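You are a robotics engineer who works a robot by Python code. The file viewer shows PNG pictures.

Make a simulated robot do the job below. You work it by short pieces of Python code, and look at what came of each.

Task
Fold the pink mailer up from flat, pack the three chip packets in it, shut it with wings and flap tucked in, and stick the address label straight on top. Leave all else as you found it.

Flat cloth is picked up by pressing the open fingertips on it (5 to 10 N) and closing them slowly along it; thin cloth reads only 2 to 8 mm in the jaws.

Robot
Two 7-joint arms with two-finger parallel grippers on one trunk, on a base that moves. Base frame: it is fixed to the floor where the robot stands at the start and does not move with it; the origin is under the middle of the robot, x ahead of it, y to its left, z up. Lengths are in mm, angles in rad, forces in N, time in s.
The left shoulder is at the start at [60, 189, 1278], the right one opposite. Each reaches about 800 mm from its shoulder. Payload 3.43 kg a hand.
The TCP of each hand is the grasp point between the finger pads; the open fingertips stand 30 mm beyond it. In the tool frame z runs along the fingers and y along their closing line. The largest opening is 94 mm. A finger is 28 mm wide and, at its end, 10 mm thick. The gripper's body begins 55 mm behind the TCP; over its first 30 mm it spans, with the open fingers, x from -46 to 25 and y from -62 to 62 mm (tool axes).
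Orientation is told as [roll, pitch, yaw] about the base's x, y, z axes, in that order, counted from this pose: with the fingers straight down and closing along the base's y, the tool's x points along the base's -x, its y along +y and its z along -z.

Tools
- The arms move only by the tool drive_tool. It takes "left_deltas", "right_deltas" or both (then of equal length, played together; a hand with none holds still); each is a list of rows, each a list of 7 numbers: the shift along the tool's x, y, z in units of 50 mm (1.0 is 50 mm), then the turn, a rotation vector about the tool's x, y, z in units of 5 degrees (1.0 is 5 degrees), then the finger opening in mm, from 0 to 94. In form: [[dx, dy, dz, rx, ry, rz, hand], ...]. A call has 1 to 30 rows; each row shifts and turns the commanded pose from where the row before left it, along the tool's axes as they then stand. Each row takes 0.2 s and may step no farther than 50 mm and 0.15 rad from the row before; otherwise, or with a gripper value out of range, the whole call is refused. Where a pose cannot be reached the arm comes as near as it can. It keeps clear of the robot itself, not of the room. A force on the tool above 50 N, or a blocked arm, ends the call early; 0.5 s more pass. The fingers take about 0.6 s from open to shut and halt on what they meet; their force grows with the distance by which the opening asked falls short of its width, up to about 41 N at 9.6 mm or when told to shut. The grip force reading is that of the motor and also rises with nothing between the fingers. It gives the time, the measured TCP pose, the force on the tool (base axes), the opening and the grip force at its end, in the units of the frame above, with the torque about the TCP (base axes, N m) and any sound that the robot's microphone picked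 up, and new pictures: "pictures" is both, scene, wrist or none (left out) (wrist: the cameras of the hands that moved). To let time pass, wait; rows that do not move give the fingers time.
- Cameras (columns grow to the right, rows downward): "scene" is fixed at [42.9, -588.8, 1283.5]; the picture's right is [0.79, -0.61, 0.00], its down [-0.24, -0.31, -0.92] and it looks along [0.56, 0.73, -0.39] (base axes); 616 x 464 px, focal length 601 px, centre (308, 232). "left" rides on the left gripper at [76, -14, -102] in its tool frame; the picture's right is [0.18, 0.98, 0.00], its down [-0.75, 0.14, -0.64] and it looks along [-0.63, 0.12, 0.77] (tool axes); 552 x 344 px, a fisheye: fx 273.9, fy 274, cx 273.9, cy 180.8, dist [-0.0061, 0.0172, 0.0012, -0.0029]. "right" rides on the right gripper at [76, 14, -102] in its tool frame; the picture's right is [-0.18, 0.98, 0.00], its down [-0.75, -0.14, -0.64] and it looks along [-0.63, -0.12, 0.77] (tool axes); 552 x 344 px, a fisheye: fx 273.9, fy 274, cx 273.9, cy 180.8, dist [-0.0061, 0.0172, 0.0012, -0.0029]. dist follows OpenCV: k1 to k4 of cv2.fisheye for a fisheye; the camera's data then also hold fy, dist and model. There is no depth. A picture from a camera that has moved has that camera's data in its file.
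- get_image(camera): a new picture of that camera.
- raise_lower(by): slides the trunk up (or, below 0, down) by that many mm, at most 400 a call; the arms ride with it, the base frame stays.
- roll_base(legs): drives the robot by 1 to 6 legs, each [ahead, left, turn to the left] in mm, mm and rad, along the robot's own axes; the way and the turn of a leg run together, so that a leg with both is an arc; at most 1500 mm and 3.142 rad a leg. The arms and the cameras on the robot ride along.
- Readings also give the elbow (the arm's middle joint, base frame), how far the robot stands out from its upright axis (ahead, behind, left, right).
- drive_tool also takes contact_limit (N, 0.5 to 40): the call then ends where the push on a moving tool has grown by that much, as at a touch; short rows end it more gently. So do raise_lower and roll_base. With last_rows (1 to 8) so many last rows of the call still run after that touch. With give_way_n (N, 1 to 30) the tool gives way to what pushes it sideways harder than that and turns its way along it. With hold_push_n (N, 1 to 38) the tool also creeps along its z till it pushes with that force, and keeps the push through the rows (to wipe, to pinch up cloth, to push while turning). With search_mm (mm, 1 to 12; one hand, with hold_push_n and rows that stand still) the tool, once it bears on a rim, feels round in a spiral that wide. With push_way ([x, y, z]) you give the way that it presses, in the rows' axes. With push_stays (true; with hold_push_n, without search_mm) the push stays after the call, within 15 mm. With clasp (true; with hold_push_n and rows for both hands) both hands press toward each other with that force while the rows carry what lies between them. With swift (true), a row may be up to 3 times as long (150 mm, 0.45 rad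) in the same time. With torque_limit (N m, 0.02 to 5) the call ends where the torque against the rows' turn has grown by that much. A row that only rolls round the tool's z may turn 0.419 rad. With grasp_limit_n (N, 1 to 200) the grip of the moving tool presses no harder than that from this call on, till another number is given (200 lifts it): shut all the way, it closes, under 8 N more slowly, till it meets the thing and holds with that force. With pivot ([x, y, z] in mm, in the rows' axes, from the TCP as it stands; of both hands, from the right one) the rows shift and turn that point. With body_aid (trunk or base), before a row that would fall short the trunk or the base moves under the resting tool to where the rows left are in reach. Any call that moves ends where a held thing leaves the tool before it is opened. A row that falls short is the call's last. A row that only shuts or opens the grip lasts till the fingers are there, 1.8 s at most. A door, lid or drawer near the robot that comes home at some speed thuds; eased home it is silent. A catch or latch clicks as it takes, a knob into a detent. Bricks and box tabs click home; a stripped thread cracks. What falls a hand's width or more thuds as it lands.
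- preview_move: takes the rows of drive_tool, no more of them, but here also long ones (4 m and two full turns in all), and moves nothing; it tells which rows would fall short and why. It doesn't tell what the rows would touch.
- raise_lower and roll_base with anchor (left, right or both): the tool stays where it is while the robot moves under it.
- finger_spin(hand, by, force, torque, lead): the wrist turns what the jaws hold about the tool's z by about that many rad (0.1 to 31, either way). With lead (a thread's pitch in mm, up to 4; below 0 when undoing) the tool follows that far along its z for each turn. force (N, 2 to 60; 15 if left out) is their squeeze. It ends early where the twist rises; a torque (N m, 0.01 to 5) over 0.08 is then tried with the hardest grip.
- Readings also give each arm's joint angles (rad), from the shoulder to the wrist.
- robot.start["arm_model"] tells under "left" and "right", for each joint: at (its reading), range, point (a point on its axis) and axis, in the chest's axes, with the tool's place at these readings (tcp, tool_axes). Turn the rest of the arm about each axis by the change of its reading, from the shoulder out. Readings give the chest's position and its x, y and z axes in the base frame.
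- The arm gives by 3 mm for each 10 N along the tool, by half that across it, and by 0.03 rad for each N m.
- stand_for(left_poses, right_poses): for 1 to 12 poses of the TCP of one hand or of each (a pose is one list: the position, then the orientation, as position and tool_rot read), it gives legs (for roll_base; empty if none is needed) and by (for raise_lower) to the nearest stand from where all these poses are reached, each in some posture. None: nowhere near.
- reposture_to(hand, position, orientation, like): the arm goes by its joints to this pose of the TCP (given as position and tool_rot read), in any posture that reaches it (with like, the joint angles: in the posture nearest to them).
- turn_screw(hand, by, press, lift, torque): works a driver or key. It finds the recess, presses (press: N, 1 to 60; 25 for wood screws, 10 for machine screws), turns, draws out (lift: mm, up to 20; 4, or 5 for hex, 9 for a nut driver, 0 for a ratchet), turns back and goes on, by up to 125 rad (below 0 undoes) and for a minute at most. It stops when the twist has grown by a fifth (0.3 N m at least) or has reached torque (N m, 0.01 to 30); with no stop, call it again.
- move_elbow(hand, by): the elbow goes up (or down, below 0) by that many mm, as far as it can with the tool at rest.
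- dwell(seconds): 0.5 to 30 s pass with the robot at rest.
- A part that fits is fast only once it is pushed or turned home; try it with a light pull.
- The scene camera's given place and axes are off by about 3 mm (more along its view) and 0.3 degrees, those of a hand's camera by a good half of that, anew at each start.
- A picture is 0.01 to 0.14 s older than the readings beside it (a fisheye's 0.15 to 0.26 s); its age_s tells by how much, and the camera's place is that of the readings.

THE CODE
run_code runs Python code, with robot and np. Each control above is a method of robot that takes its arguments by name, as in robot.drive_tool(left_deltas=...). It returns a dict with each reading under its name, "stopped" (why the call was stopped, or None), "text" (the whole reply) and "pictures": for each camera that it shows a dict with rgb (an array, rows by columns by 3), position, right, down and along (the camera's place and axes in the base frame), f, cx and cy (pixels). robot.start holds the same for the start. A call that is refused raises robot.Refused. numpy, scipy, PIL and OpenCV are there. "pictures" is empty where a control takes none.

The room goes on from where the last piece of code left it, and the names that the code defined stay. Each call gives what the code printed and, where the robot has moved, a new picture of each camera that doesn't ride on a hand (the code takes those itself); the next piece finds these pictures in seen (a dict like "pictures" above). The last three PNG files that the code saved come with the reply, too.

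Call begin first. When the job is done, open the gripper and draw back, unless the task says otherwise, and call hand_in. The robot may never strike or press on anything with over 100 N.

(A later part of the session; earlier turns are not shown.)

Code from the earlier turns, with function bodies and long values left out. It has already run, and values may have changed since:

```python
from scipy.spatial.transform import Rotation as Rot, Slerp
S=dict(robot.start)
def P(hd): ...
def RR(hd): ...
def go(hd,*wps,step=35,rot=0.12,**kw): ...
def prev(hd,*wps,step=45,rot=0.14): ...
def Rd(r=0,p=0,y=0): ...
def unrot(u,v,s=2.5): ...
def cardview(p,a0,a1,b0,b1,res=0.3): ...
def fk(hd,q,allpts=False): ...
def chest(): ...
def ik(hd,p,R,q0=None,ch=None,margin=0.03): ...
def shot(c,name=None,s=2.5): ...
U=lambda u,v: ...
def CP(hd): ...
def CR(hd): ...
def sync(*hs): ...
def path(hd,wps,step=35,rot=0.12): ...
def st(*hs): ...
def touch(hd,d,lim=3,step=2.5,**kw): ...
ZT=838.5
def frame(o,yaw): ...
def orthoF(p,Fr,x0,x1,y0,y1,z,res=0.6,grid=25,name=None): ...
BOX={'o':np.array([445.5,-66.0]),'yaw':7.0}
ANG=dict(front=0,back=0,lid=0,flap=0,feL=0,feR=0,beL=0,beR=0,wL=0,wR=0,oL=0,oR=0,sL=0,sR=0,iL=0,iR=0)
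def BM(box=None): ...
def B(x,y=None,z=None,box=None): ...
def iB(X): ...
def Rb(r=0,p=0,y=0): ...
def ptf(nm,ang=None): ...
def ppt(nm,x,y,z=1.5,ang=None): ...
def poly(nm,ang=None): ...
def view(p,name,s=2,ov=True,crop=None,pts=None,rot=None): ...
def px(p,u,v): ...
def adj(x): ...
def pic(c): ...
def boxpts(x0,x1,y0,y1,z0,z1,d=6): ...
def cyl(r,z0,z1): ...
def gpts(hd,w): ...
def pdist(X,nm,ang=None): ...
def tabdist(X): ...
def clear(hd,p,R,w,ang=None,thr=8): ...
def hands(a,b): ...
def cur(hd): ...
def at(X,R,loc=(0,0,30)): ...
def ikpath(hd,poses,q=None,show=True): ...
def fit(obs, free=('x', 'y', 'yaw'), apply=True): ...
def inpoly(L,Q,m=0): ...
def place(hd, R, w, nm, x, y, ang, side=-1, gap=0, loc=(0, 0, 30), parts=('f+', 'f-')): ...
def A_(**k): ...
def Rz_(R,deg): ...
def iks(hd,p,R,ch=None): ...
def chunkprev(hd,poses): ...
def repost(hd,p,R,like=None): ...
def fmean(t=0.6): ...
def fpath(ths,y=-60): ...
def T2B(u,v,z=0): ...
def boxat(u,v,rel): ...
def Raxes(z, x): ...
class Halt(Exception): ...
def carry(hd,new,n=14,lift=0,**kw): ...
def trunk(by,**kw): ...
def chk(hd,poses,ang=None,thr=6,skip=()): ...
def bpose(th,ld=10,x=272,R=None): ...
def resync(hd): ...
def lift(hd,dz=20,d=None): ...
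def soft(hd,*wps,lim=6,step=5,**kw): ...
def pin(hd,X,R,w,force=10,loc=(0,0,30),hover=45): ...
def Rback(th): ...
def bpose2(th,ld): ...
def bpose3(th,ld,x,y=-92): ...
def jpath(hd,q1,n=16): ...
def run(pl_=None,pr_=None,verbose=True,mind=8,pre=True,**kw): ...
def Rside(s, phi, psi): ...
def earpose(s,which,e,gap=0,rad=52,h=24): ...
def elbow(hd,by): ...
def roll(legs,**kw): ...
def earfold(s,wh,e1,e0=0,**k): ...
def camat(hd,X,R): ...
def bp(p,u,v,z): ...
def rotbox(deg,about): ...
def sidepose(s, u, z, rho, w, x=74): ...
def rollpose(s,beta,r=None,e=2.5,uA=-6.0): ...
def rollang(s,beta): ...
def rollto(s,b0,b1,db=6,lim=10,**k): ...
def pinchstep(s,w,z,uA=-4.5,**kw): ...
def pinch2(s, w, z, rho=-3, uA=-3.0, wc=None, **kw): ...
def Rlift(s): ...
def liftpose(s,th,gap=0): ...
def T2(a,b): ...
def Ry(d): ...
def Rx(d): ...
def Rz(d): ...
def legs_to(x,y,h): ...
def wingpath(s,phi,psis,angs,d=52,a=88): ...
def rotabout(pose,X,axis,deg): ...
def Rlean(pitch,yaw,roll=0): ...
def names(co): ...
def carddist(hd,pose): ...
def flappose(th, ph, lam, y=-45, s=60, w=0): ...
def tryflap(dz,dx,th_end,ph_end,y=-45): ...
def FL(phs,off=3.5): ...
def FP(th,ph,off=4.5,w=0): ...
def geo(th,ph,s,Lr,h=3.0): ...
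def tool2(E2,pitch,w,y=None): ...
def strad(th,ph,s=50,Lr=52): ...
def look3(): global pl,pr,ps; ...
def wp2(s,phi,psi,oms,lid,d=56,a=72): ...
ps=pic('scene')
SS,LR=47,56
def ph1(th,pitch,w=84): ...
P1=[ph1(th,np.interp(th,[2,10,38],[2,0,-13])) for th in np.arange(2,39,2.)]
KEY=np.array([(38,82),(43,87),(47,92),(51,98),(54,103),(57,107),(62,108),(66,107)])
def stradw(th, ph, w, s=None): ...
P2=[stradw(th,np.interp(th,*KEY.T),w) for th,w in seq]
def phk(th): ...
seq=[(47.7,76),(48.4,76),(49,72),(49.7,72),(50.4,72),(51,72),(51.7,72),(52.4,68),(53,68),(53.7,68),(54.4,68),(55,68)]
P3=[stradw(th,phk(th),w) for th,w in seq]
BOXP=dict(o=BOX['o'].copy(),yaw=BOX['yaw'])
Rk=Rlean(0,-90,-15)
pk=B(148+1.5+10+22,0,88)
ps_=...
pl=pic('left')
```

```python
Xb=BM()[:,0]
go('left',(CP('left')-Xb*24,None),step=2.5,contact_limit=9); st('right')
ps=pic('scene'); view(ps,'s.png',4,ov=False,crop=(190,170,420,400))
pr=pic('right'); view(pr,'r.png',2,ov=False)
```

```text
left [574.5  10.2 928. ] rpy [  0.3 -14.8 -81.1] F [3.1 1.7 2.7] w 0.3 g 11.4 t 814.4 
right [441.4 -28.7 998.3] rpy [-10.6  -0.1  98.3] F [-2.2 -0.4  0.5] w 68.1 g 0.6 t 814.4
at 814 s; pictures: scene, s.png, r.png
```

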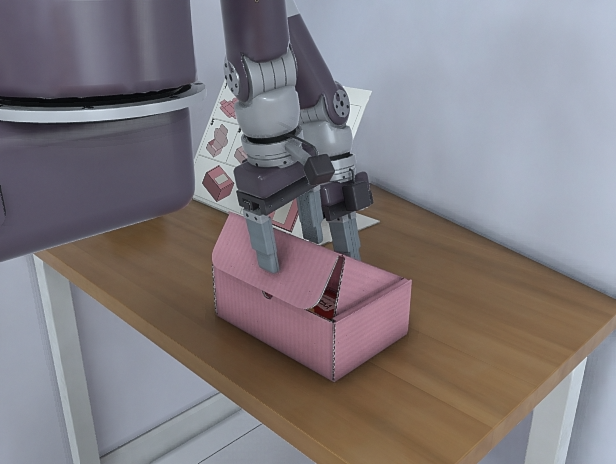

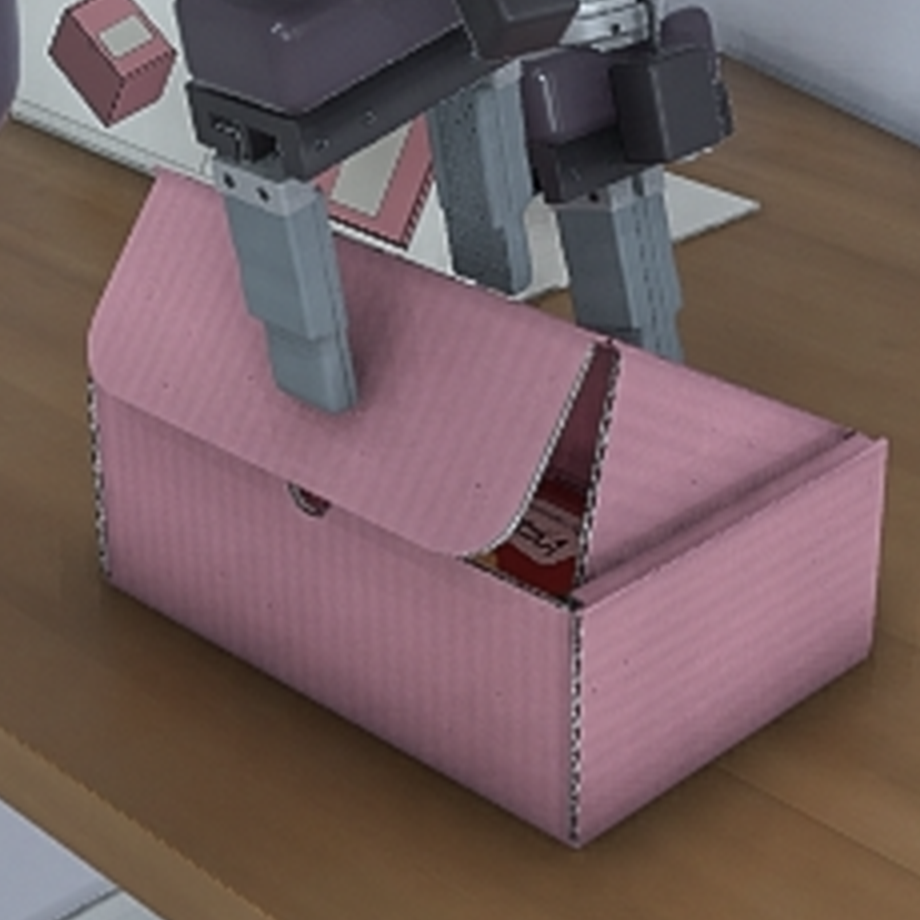

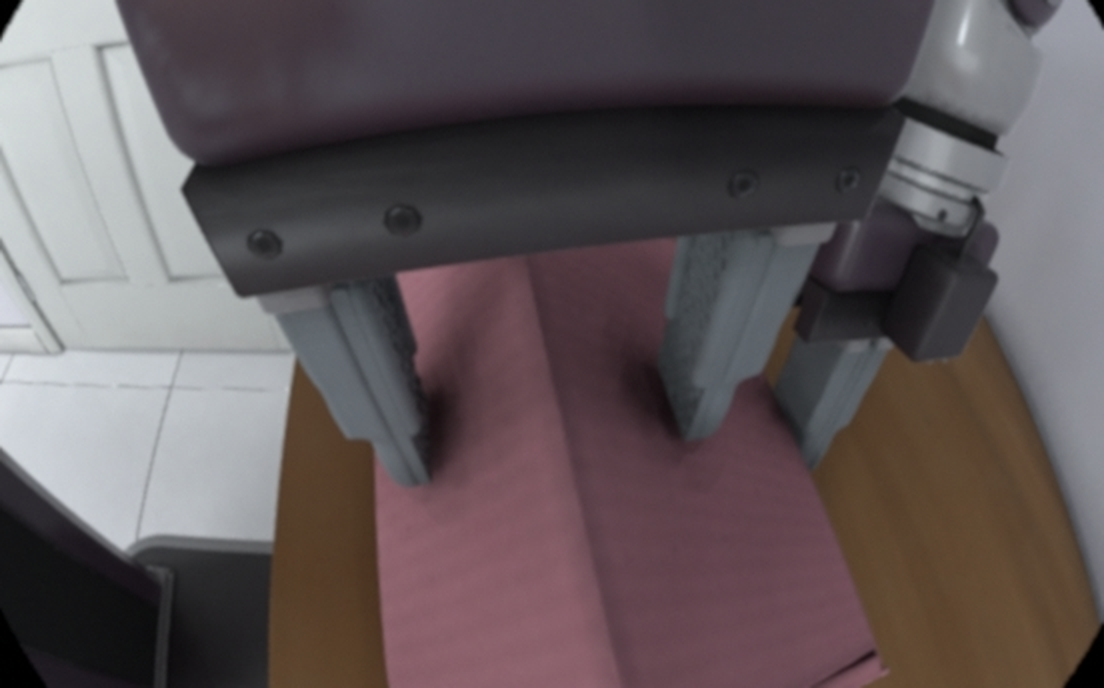

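```python
print(hands(cur('left'),cur('right')))
tip=CP('left')+CR('left')@np.array([0,0,20.])
Rk2=Rlean(10,-90,-15)
pk2=tip-Rk2@np.array([0,0,20.])
ps_=path('left',[(pk2-Xb*2,Rk2,0),(pk2-Xb*16,Rk2,0)],step=2.5,rot=0.05)
print([hands(x,cur('right')) for x in ps_]); ikpath('left',ps_)
run(ps_,None,contact_limit=9); st('right')
ps=pic('scene'); view(ps,'s.png',4,ov=False,crop=(190,170,420,400))
pr=pic('right'); view(pr,'r.png',2,ov=False)
```

```text
23
[26, 30, 33, 36, 33, 31, 29, 27, 24, 22]
left worst 0.0 last q [-0.28, 1.21, 0.53, 0.8, 0.46, 0.73, -1.6]
left [562.1   7.8 925.5] rpy [-10.  -14.8 -78.4] F [ 3.8  0.9 -2.2] w 0.3 g 11.8 t 816.8 
right [442.2 -28.9 996.6] rpy [-10.5  -0.1  98.3] F [-3.2 -1.2  0.8] w 68.2 g 1.9 t 816.8
at 817 s; pictures: scene, s.png, r.png
```

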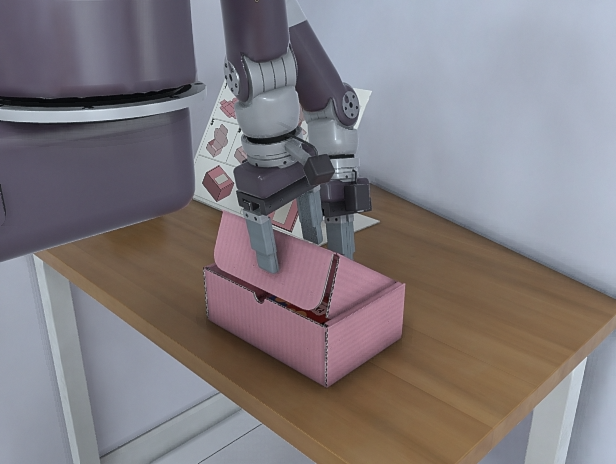

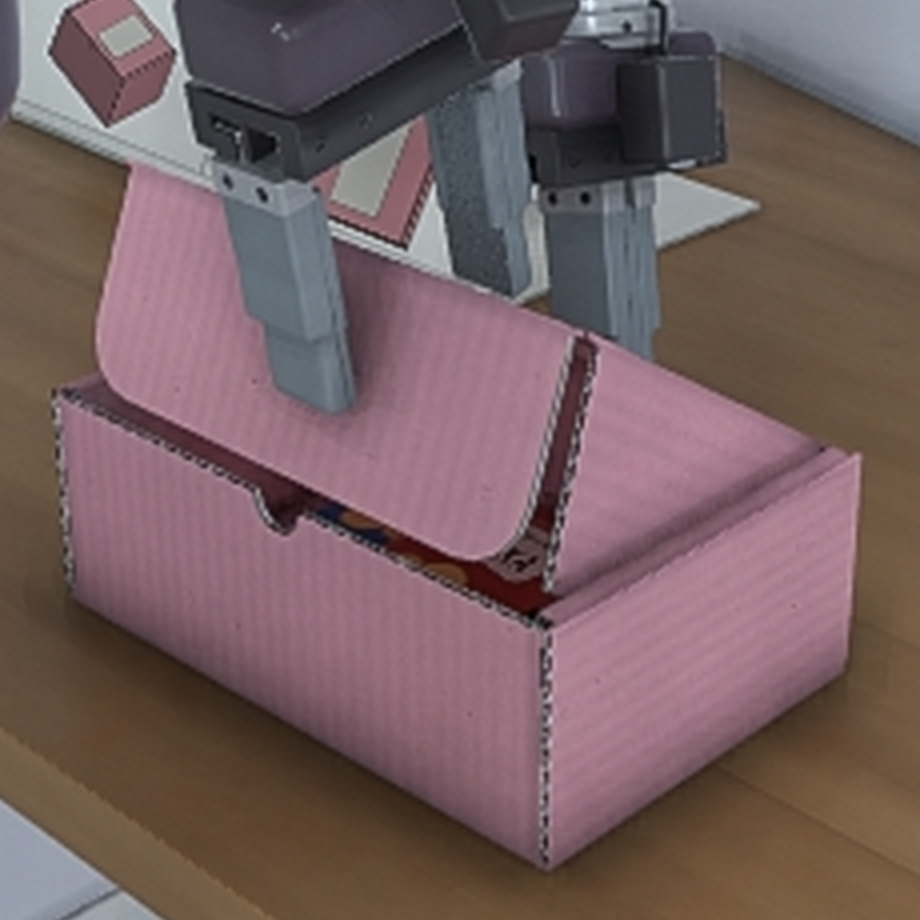

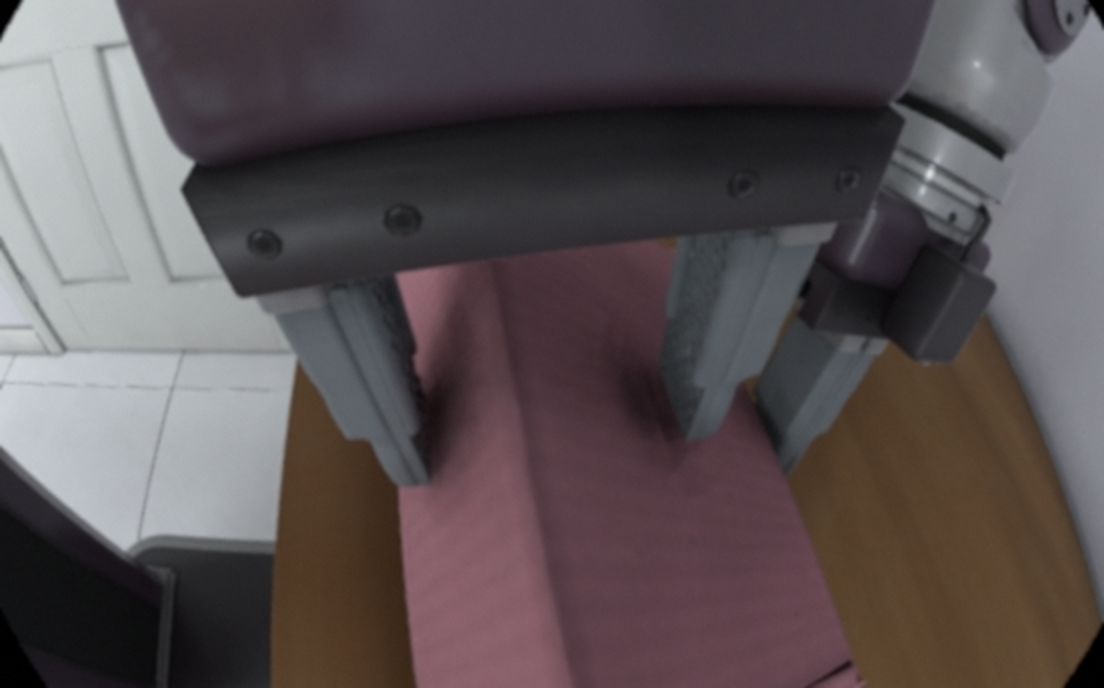

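```python
fit([(ps,548,868,'base',0,-114,0),(ps,70,597,'base',0,114,0),(ps,545,625,'front',-81,-111,0),(ps,58,393,'front',-81,111,0),(ps,846,670,'base',148,-114,0),(ps,588,335,'lid',373,-102),(ps,130,163,'lid',373,102),
     (ps,474,558,'flap',446,-78),(ps,125,397,'flap',446,78),(ps,549,592,'wR',340,-174)],free=('x','y','yaw','lid','flap'))
print('tip',ppt('flap',446,0),'T',ppt('lid',373,0),'wall top',ppt('front',-81,50), iB(np.r_[BOXP['o'],ZT]))
def edges():
    R_=RR('right'); c=P('right')+30*R_[:,2]; w=S['right_width']
    return iB(c+R_[:,1]*w/2),iB(c-R_[:,1]*w/2)
print(edges())
view(ps,'s.png',4,crop=(190,170,420,400)); view(pr,'r.png',2);
```

```text
fit [402.4 -19.1] 9.6 {'lid': 57.0, 'flap': 103.3} res [2.  2.4 2.2 1.8 1.  0.6 1.5 2.1 1.4 0.9]
tip [ 1.8  0.  91.7] T [ 26.3   0.  160.4] wall top [-2.8 50.  82.5] [0.5 2.  0. ]
(array([  9.6, -15.6, 122.4]), array([ 76.6, -17.1, 134.8]))
at 817 s; pictures: s.png, r.png
```

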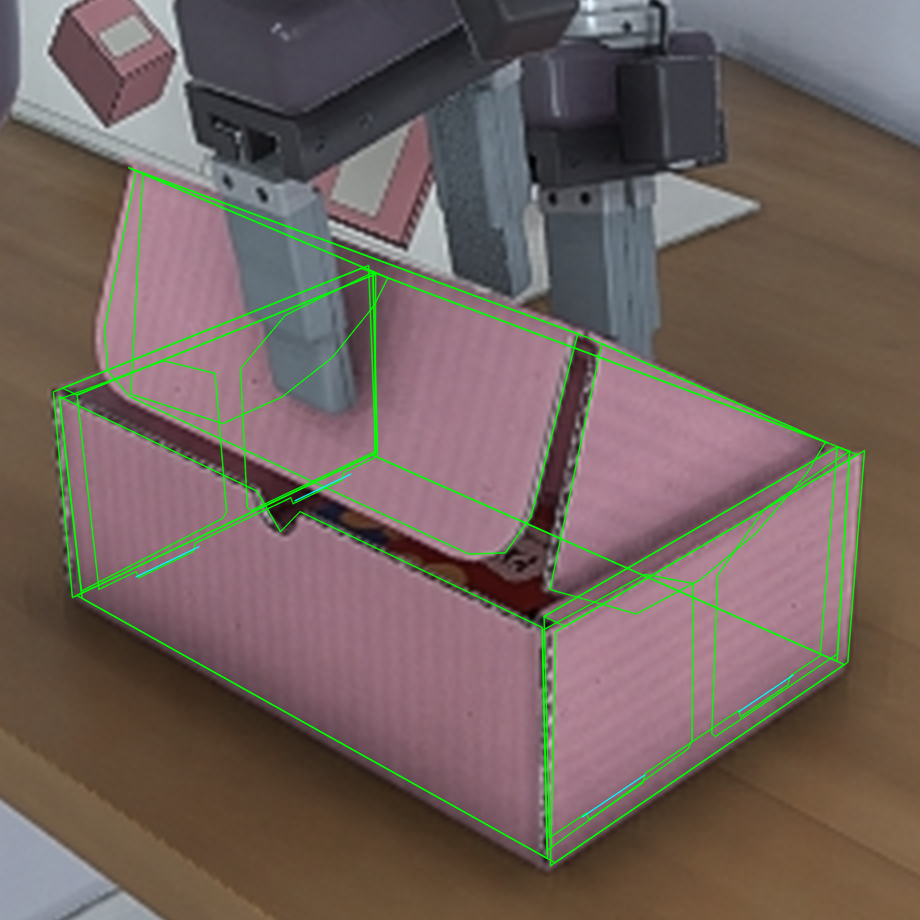

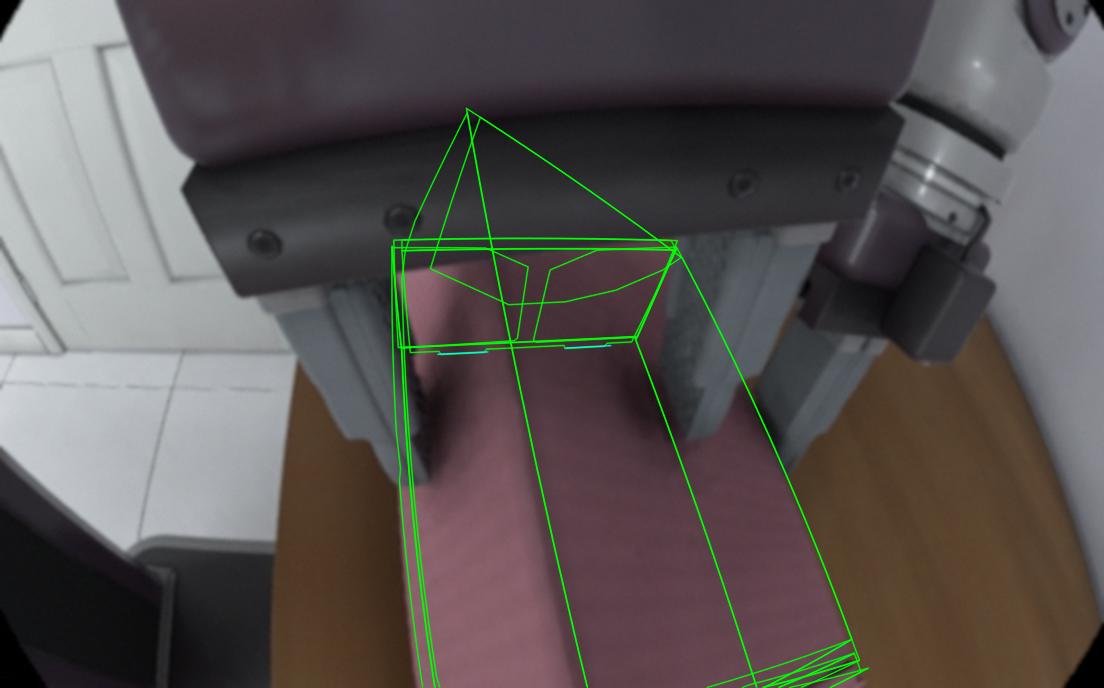

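```python
Xb=BM()[:,0]; Yb=BM()[:,1]
go('right',(CP('right')+Xb*4.0+[0,0,0.5],None),step=1.5,contact_limit=9); st('left'); print(edges())
ANG['flap']=108
ps=pic('scene'); view(ps,'s.png',4,ov=False,crop=(190,170,420,400))
pr=pic('right'); view(pr,'r.png',5,ov=False,crop=(150,180,330,344))
```

```text
right [445.1 -28.  996.7] rpy [-10.5  -0.1  98.3] F [-3.1 -0.7  1.8] w 68.2 g 1.5 t 817.8 
left [561.8   7.8 925.5] rpy [-10.1 -14.8 -78.4] F [ 3.1  0.3 -0.3] w 0.3 g 11.8 t 817.8 
(array([ 12.6, -15.2, 122.5]), array([ 79.6, -16.7, 134.9]))
at 818 s; pictures: scene, s.png, r.png
```

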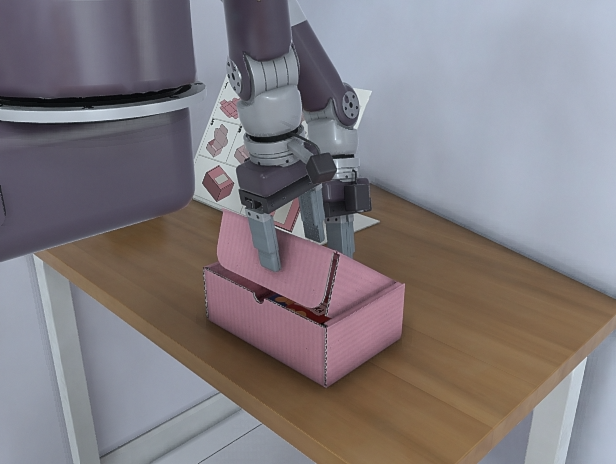

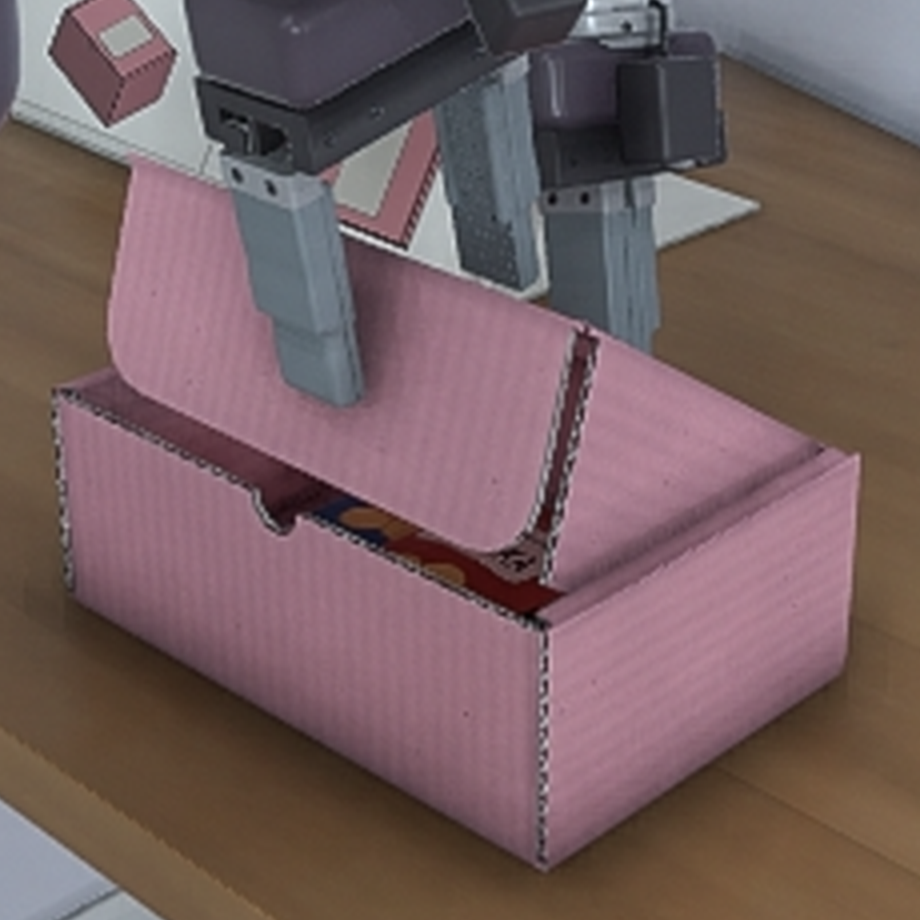

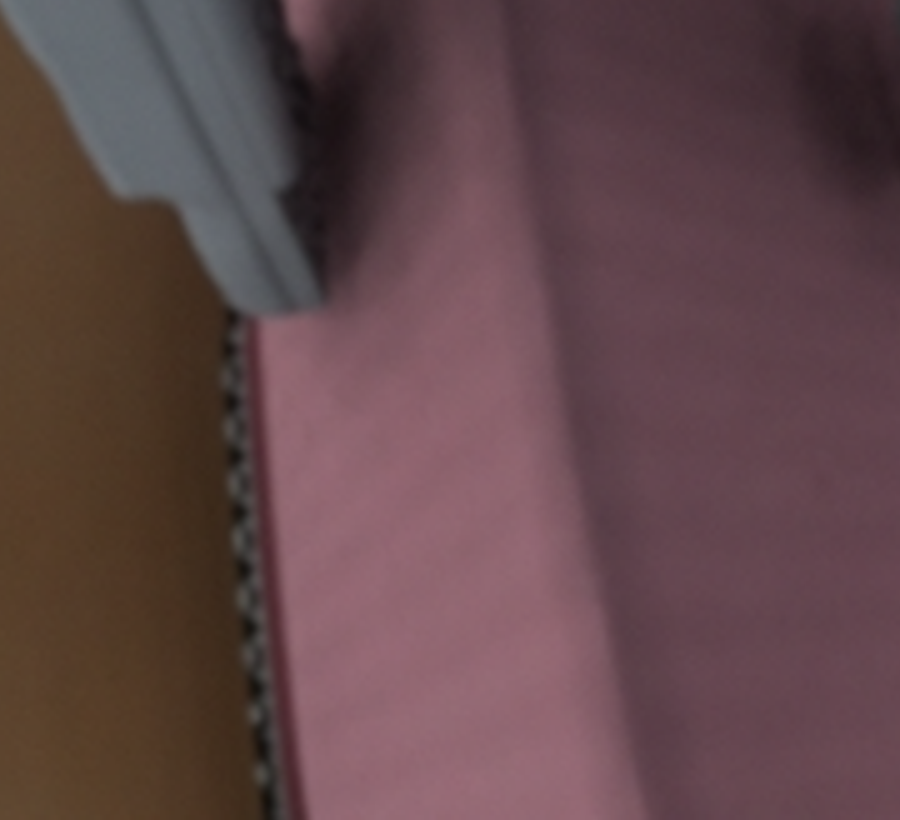

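```python
def about_hinge(deg,dp,n):
    p0,Rc,w=cur('right'); loc=np.array([0,w/2,30.]); E=p0+Rc@loc; Hh=B(148,iB(E)[1],82.5); out=[]
    for t in np.linspace(0,1,n+1)[1:]:
        M=Rot.from_rotvec(-np.radians(deg*t)*Yb).as_matrix(); M2=Rot.from_rotvec(-np.radians(dp*t)*Yb).as_matrix()
        En=Hh+M@(E-Hh); Rn=M2@Rc; out.append((En-Rn@loc,Rn,w))
    return out
P4=about_hinge(10,5,12); print(iB(P4[-1][0]+P4[-1][1]@np.array([0,34,30.])), min(hands(cur('left'),x) for x in P4))
run(None,P4,contact_limit=7); st('left'); print(edges(),S['right_joint angles'])
ps=pic('scene'); view(ps,'s.png',4,ov=False,crop=(190,170,420,400))
pr=pic('right'); view(pr,'r.png',2,ov=False)
```

```text
[ 10.4 -13.3  99.2] 19
right [437.4 -28.9 974.8] rpy [-15.5  -0.3  98.2] F [-2.3 -1.   1.2] w 68.2 g 1.6 t 820.5 
left [561.2   7.8 926.2] rpy [-10.2 -14.7 -78.4] F [ 2.4  0.3 -0.8] w 0.3 g 12.1 t 820.5 
(array([  8.1, -14.7,  98.3]), array([ 73.8, -16.4, 116.5])) [-0.592, 0.209, 1.585, 1.023, -1.016, 0.166, -0.007]
at 820 s; pictures: scene, s.png, r.png
```

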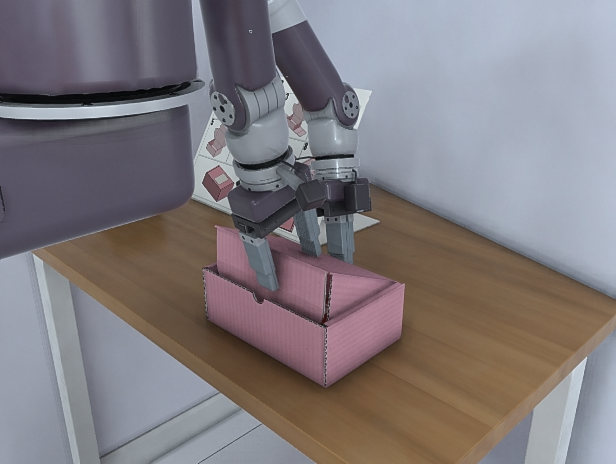

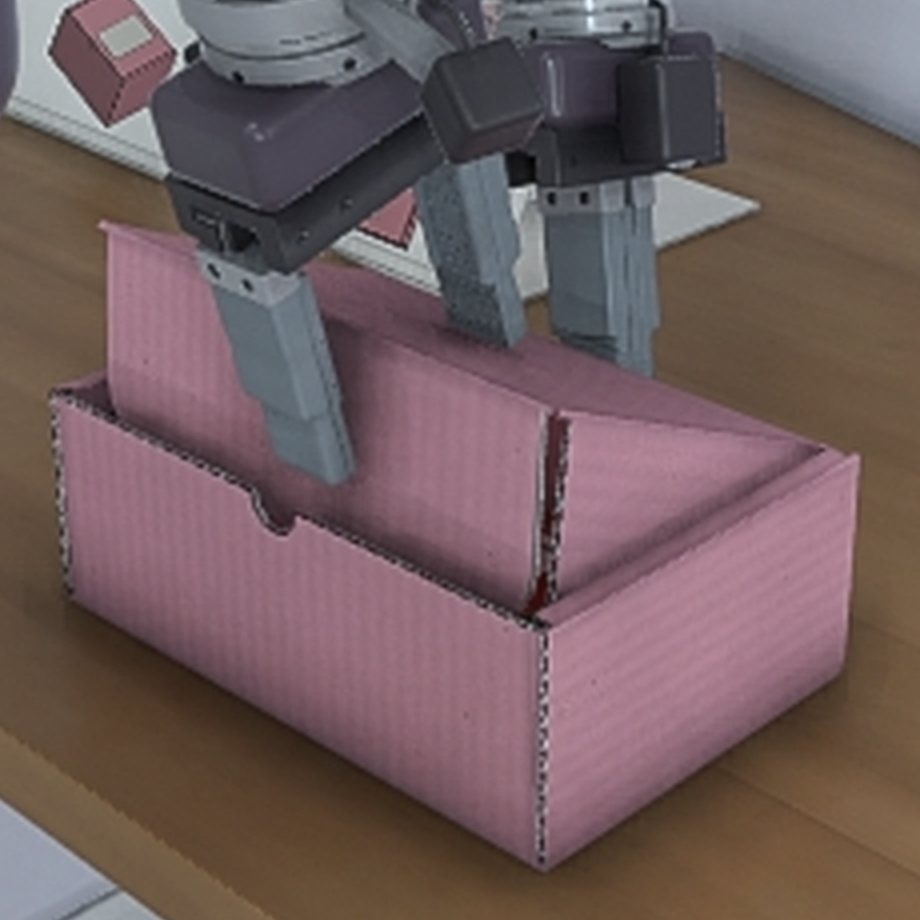

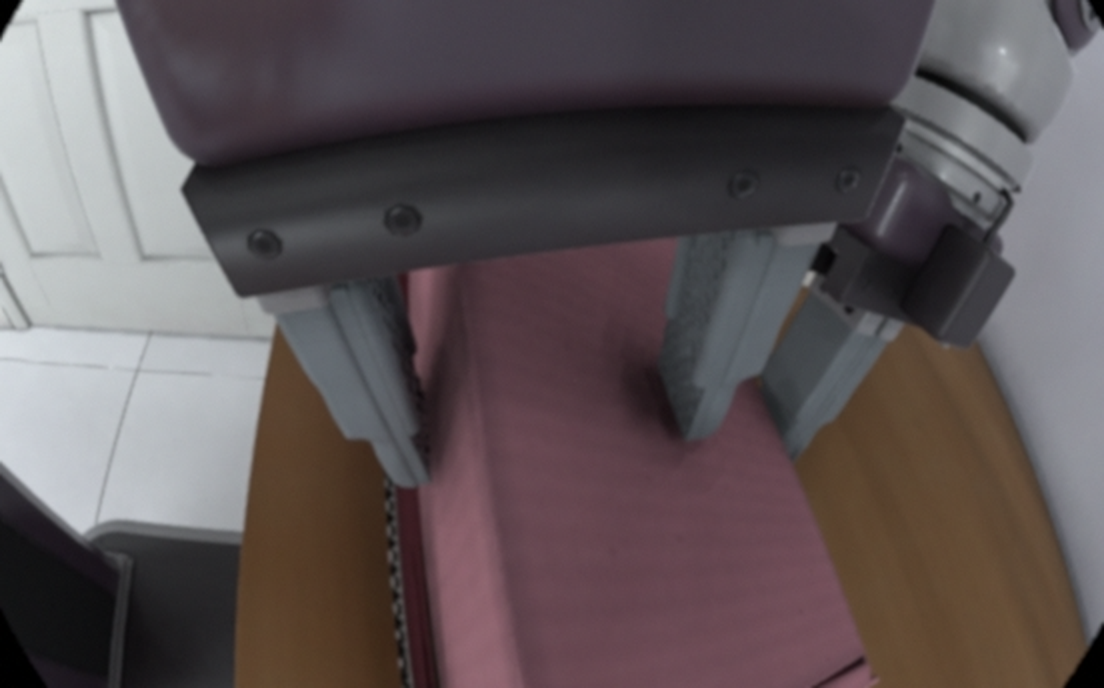

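```python
p0,Rc,w0=cur('right'); E1=p0+Rc@np.array([0,-w0/2,30.]); Hh=B(148,iB(E1)[1],82.5)
def lidpose(deg,w,wcmd=None):
    M=Rot.from_rotvec(-np.radians(deg)*Yb).as_matrix(); En=Hh+M@(E1-Hh)
    return (En-Rc@np.array([0,-w/2,30.]),Rc,w if wcmd is None else wcmd)
P5=[lidpose(0.5,74,68),lidpose(1,80,74),lidpose(1.5,86,80),lidpose(2,92,86),lidpose(2.5,92,92),lidpose(3,92,92)]+[lidpose(d,92) for d in np.arange(4.5,13,1.5)]
print([hands(cur('left'),x) for x in P5][::3])
run(None,P5,contact_limit=9); st('left'); print(edges())
ps=pic('scene'); view(ps,'s.png',4,ov=False,crop=(190,170,420,400))
pr=pic('right'); view(pr,'r.png',2,ov=False)
```

```text
[31, 32, 31, 35]
right [425.  -29.8 970.5] rpy [-16.5   0.   98.1] F [ 1.2 -0.8  0. ] w 92.5 g 0.9 t 822.7 STOP:stopped in row 8 (right hand): the force on the tool changed by as much as was asked; the 
left [560.7   7.7 926. ] rpy [-10.4 -14.6 -78.6] F [-0.3 -0.5 -0.8] w 0.3 g 12.4 t 822.7 STOP:stopped in row 8 (right hand): the force on the tool changed by as much as was asked; the 
(array([-15.3, -13.4,  90.1]), array([ 73.4, -15.6, 116.4]))
at 823 s; pictures: scene, s.png, r.png
```

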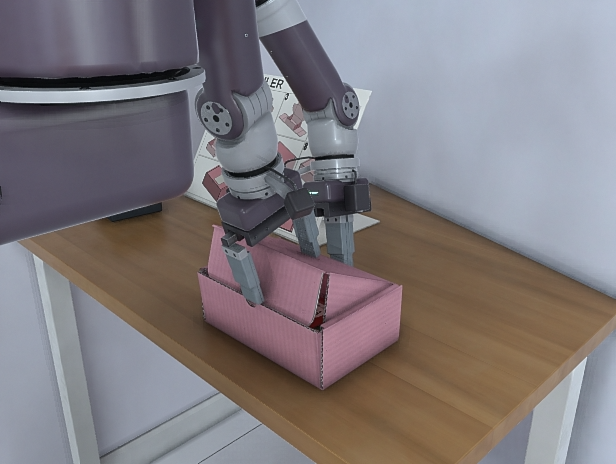

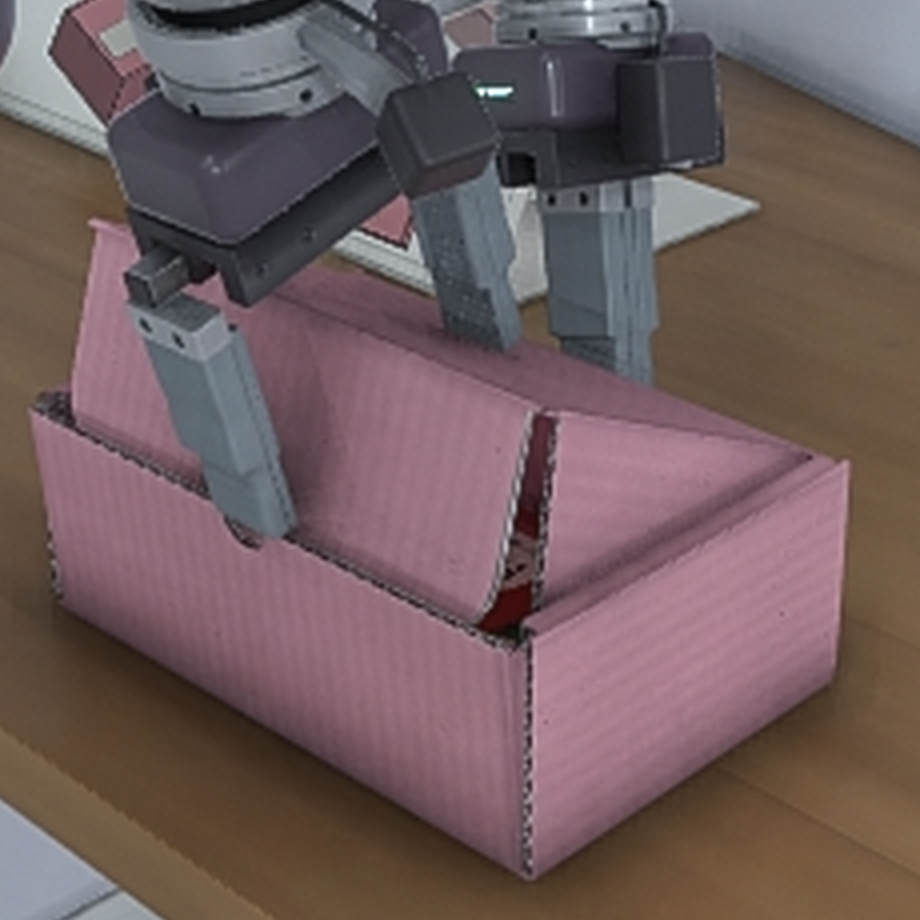

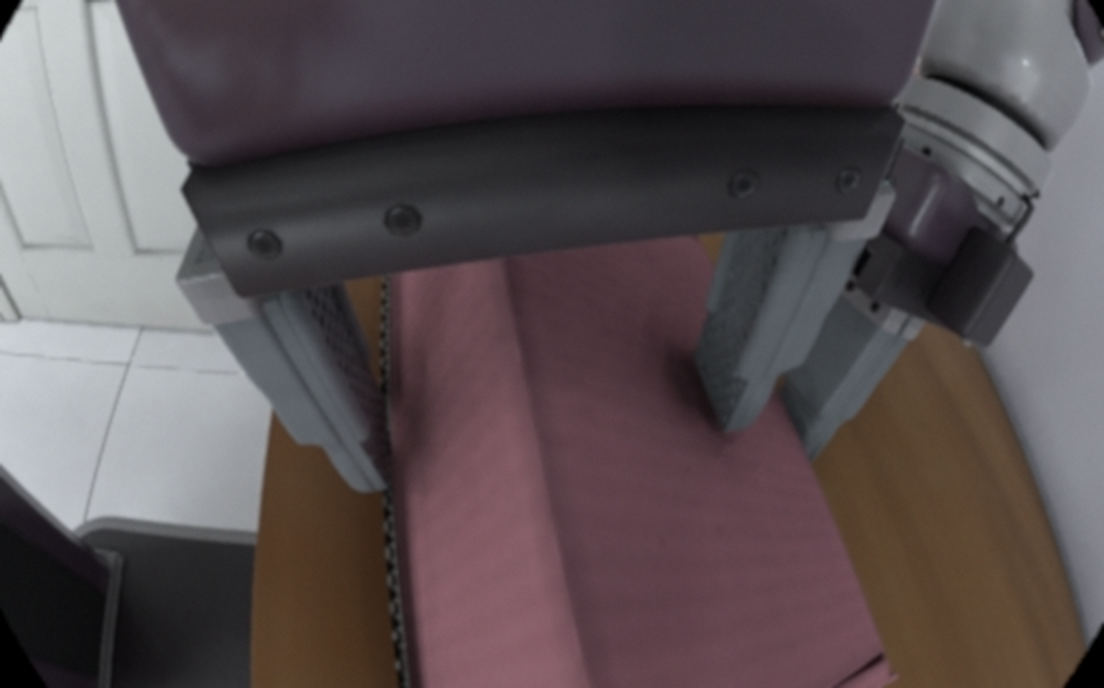

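```python
ps_=path('left',[(CP('left')+Xb*25+[0,0,15],None),(B(190,70,190),Rlean(0,-90,-20)),(B(110,190,210),Rlean(0,-90,-25),94),(B(15,200,170),Rlean(0,-88,-34),94)],step=25)
print(min(hands(x,cur('right')) for x in ps_), min(carddist('left',x) for x in ps_)); chk('left',ps_,A_(lid=66,flap=100),thr=10)
run(ps_,None)
p0,Rc,w0=cur('right'); w0=92; E1=p0+Rc@np.array([0,-w0/2,30.]); Hh=B(145,iB(E1)[1],82.5)
def lidpose2(deg,dp):
    M=Rot.from_rotvec(-np.radians(deg)*Yb).as_matrix(); En=Hh+M@(E1-Hh); Rn=Rot.from_rotvec(np.radians(dp)*Yb).as_matrix()@Rc
    return (En-Rn@np.array([0,-w0/2,30.]),Rn,w0)
P6=[lidpose2(3*t,18.5*t) for t in np.linspace(0,1,19)[1:]]
run(None,P6,contact_limit=9); print(edges(),S['right_joint angles'])
ps=pic('scene'); view(ps,'s.png',4,ov=False,crop=(190,170,420,400))
pl=pic('left'); view(pl,'l.png',3,ov=False,crop=(120,100,400,330))
```

```text
45 144
left rows 18 near: [(0, ['f-/back 7', 'f-/lid 10'])]
left [ 384.6  180.7 1008.1] rpy [ -1.3 -33.7 -78.2] F [-0.4  0.  -0.8] w 94.0 g 0.1 t 826.9 
right [431.  -28.8 982.4] rpy [ 0.7 -0.2 98.2] F [-0.7 -0.2  0.1] w 92.4 g 0.1 t 831.4 
(array([-20. , -13.1, 114.5]), array([ 72.4, -15.3, 113.3])) [-0.513, 1.337, -0.211, 2.032, -1.108, -0.01, 0.028]
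at 832 s; pictures: scene, s.png, l.png
```

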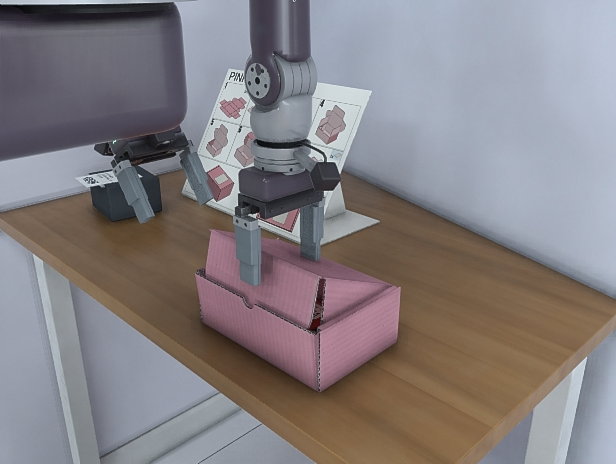

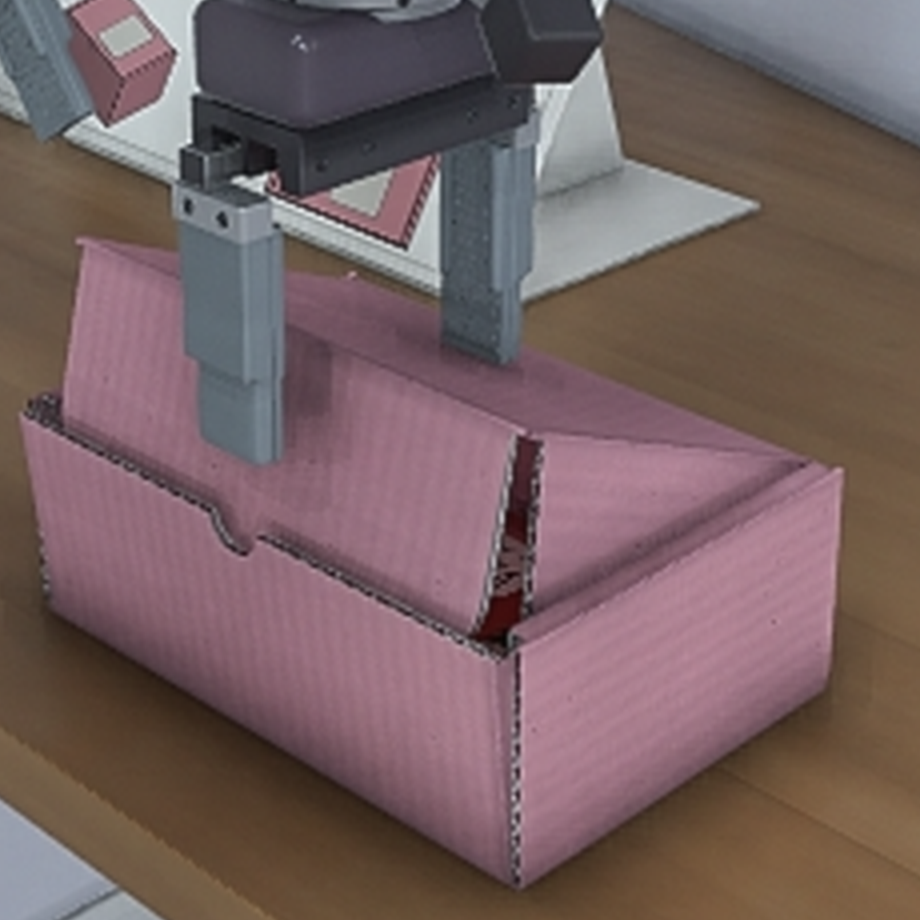

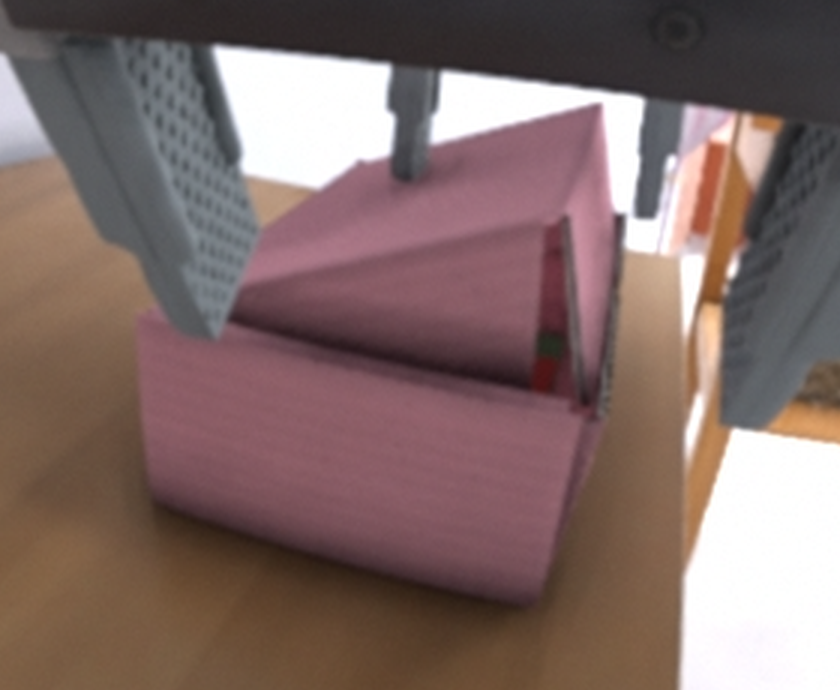

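```python
e2,e1=edges(); dz=87.0-e1[2]
go('right',(CP('right')+[0,0,dz]-Xb*3,None),step=2,contact_limit=10); print(edges())
ps=pic('scene'); view(ps,'s.png',4,ov=False,crop=(190,170,420,400))
pl=pic('left'); view(pl,'l.png',3,ov=False,crop=(120,100,400,330))
```

```text
right [429.1 -27.  955.2] rpy [ 0.8  0.  98.2] F [ 1.7 -0.4  1.6] w 92.5 g 0.5 t 834.8 
(array([-21.6, -11.1,  87.4]), array([ 70.8, -13.3,  86.1]))
at 835 s; pictures: scene, s.png, l.png
```

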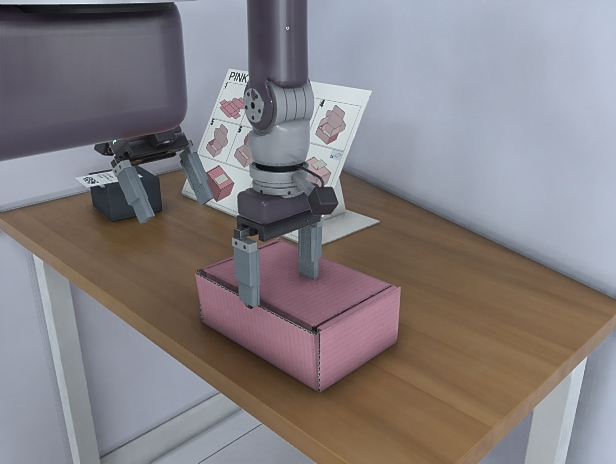

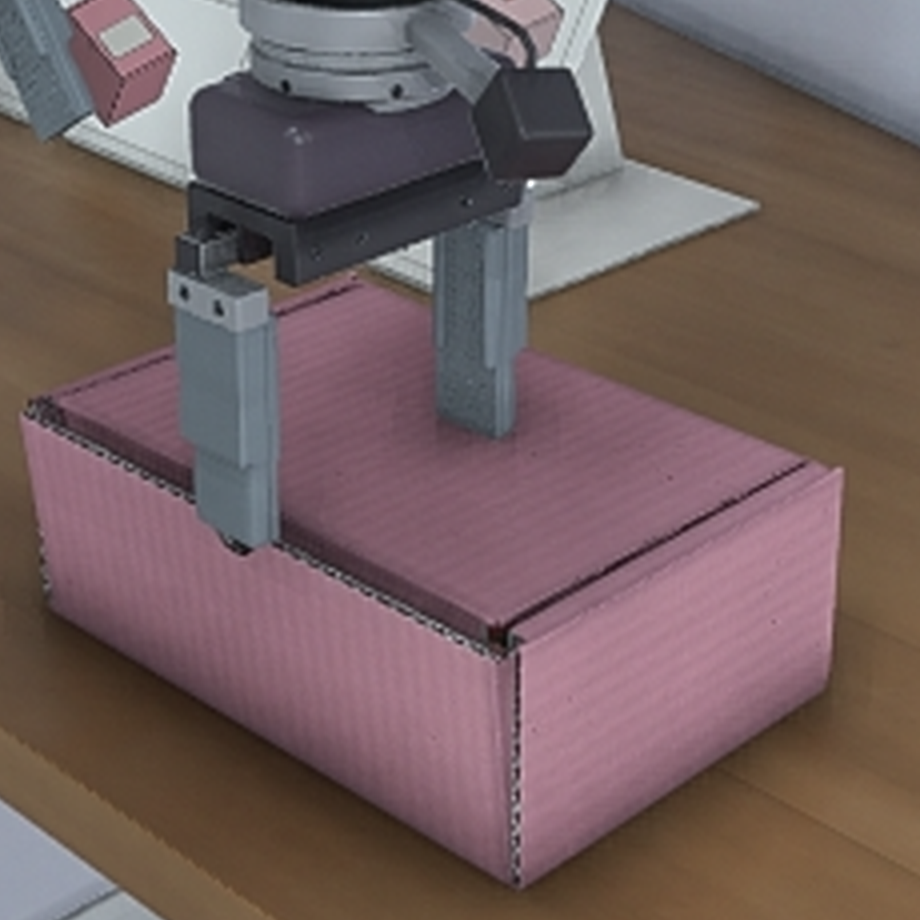

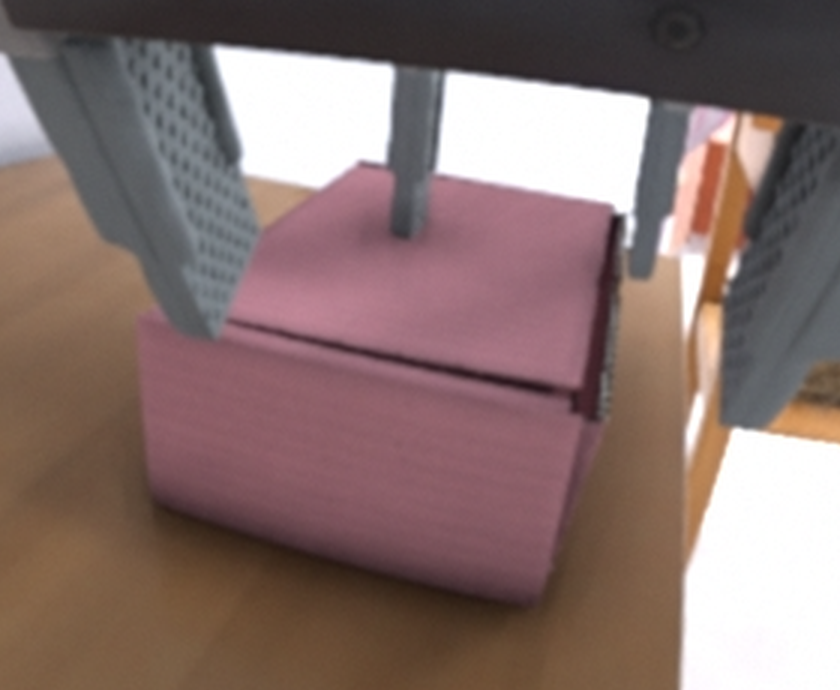

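```python
go('right',(CP('right')+[0,0,-1.5],None),(None,None),(None,None),step=0.8,contact_limit=8); print(edges())
ps=pic('scene'); view(ps,'s0.png',4,ov=False,crop=(190,170,420,400))
go('right',(CP('right')+[0,0,12],None),step=1.5,verbose=False)
go('right',(CP('right')+[0,0,50],None),step=15); sync('right')
fmean(2.0)
ps=pic('scene'); view(ps,'s.png',4,ov=False,crop=(190,170,420,400))
pl=pic('left'); view(pl,'l.png',3,ov=False,crop=(120,100,400,330))
```

```text
right [429.  -26.9 955.3] rpy [ 0.7 -0.1 98.1] F [ 1.3 -0.8  1.6] w 92.6 g 0.6 t 835.8 
(array([-21.7, -10.9,  87.4]), array([ 70.8, -13.2,  86.2]))
right [ 427.2  -30.1 1014.7] rpy [ 0.6 -0.2 98.3] F [0.3 0.2 0.6] w 92.4 g 0.1 t 839.3
at 841 s; pictures: scene, s0.png, s.png, l.png
```

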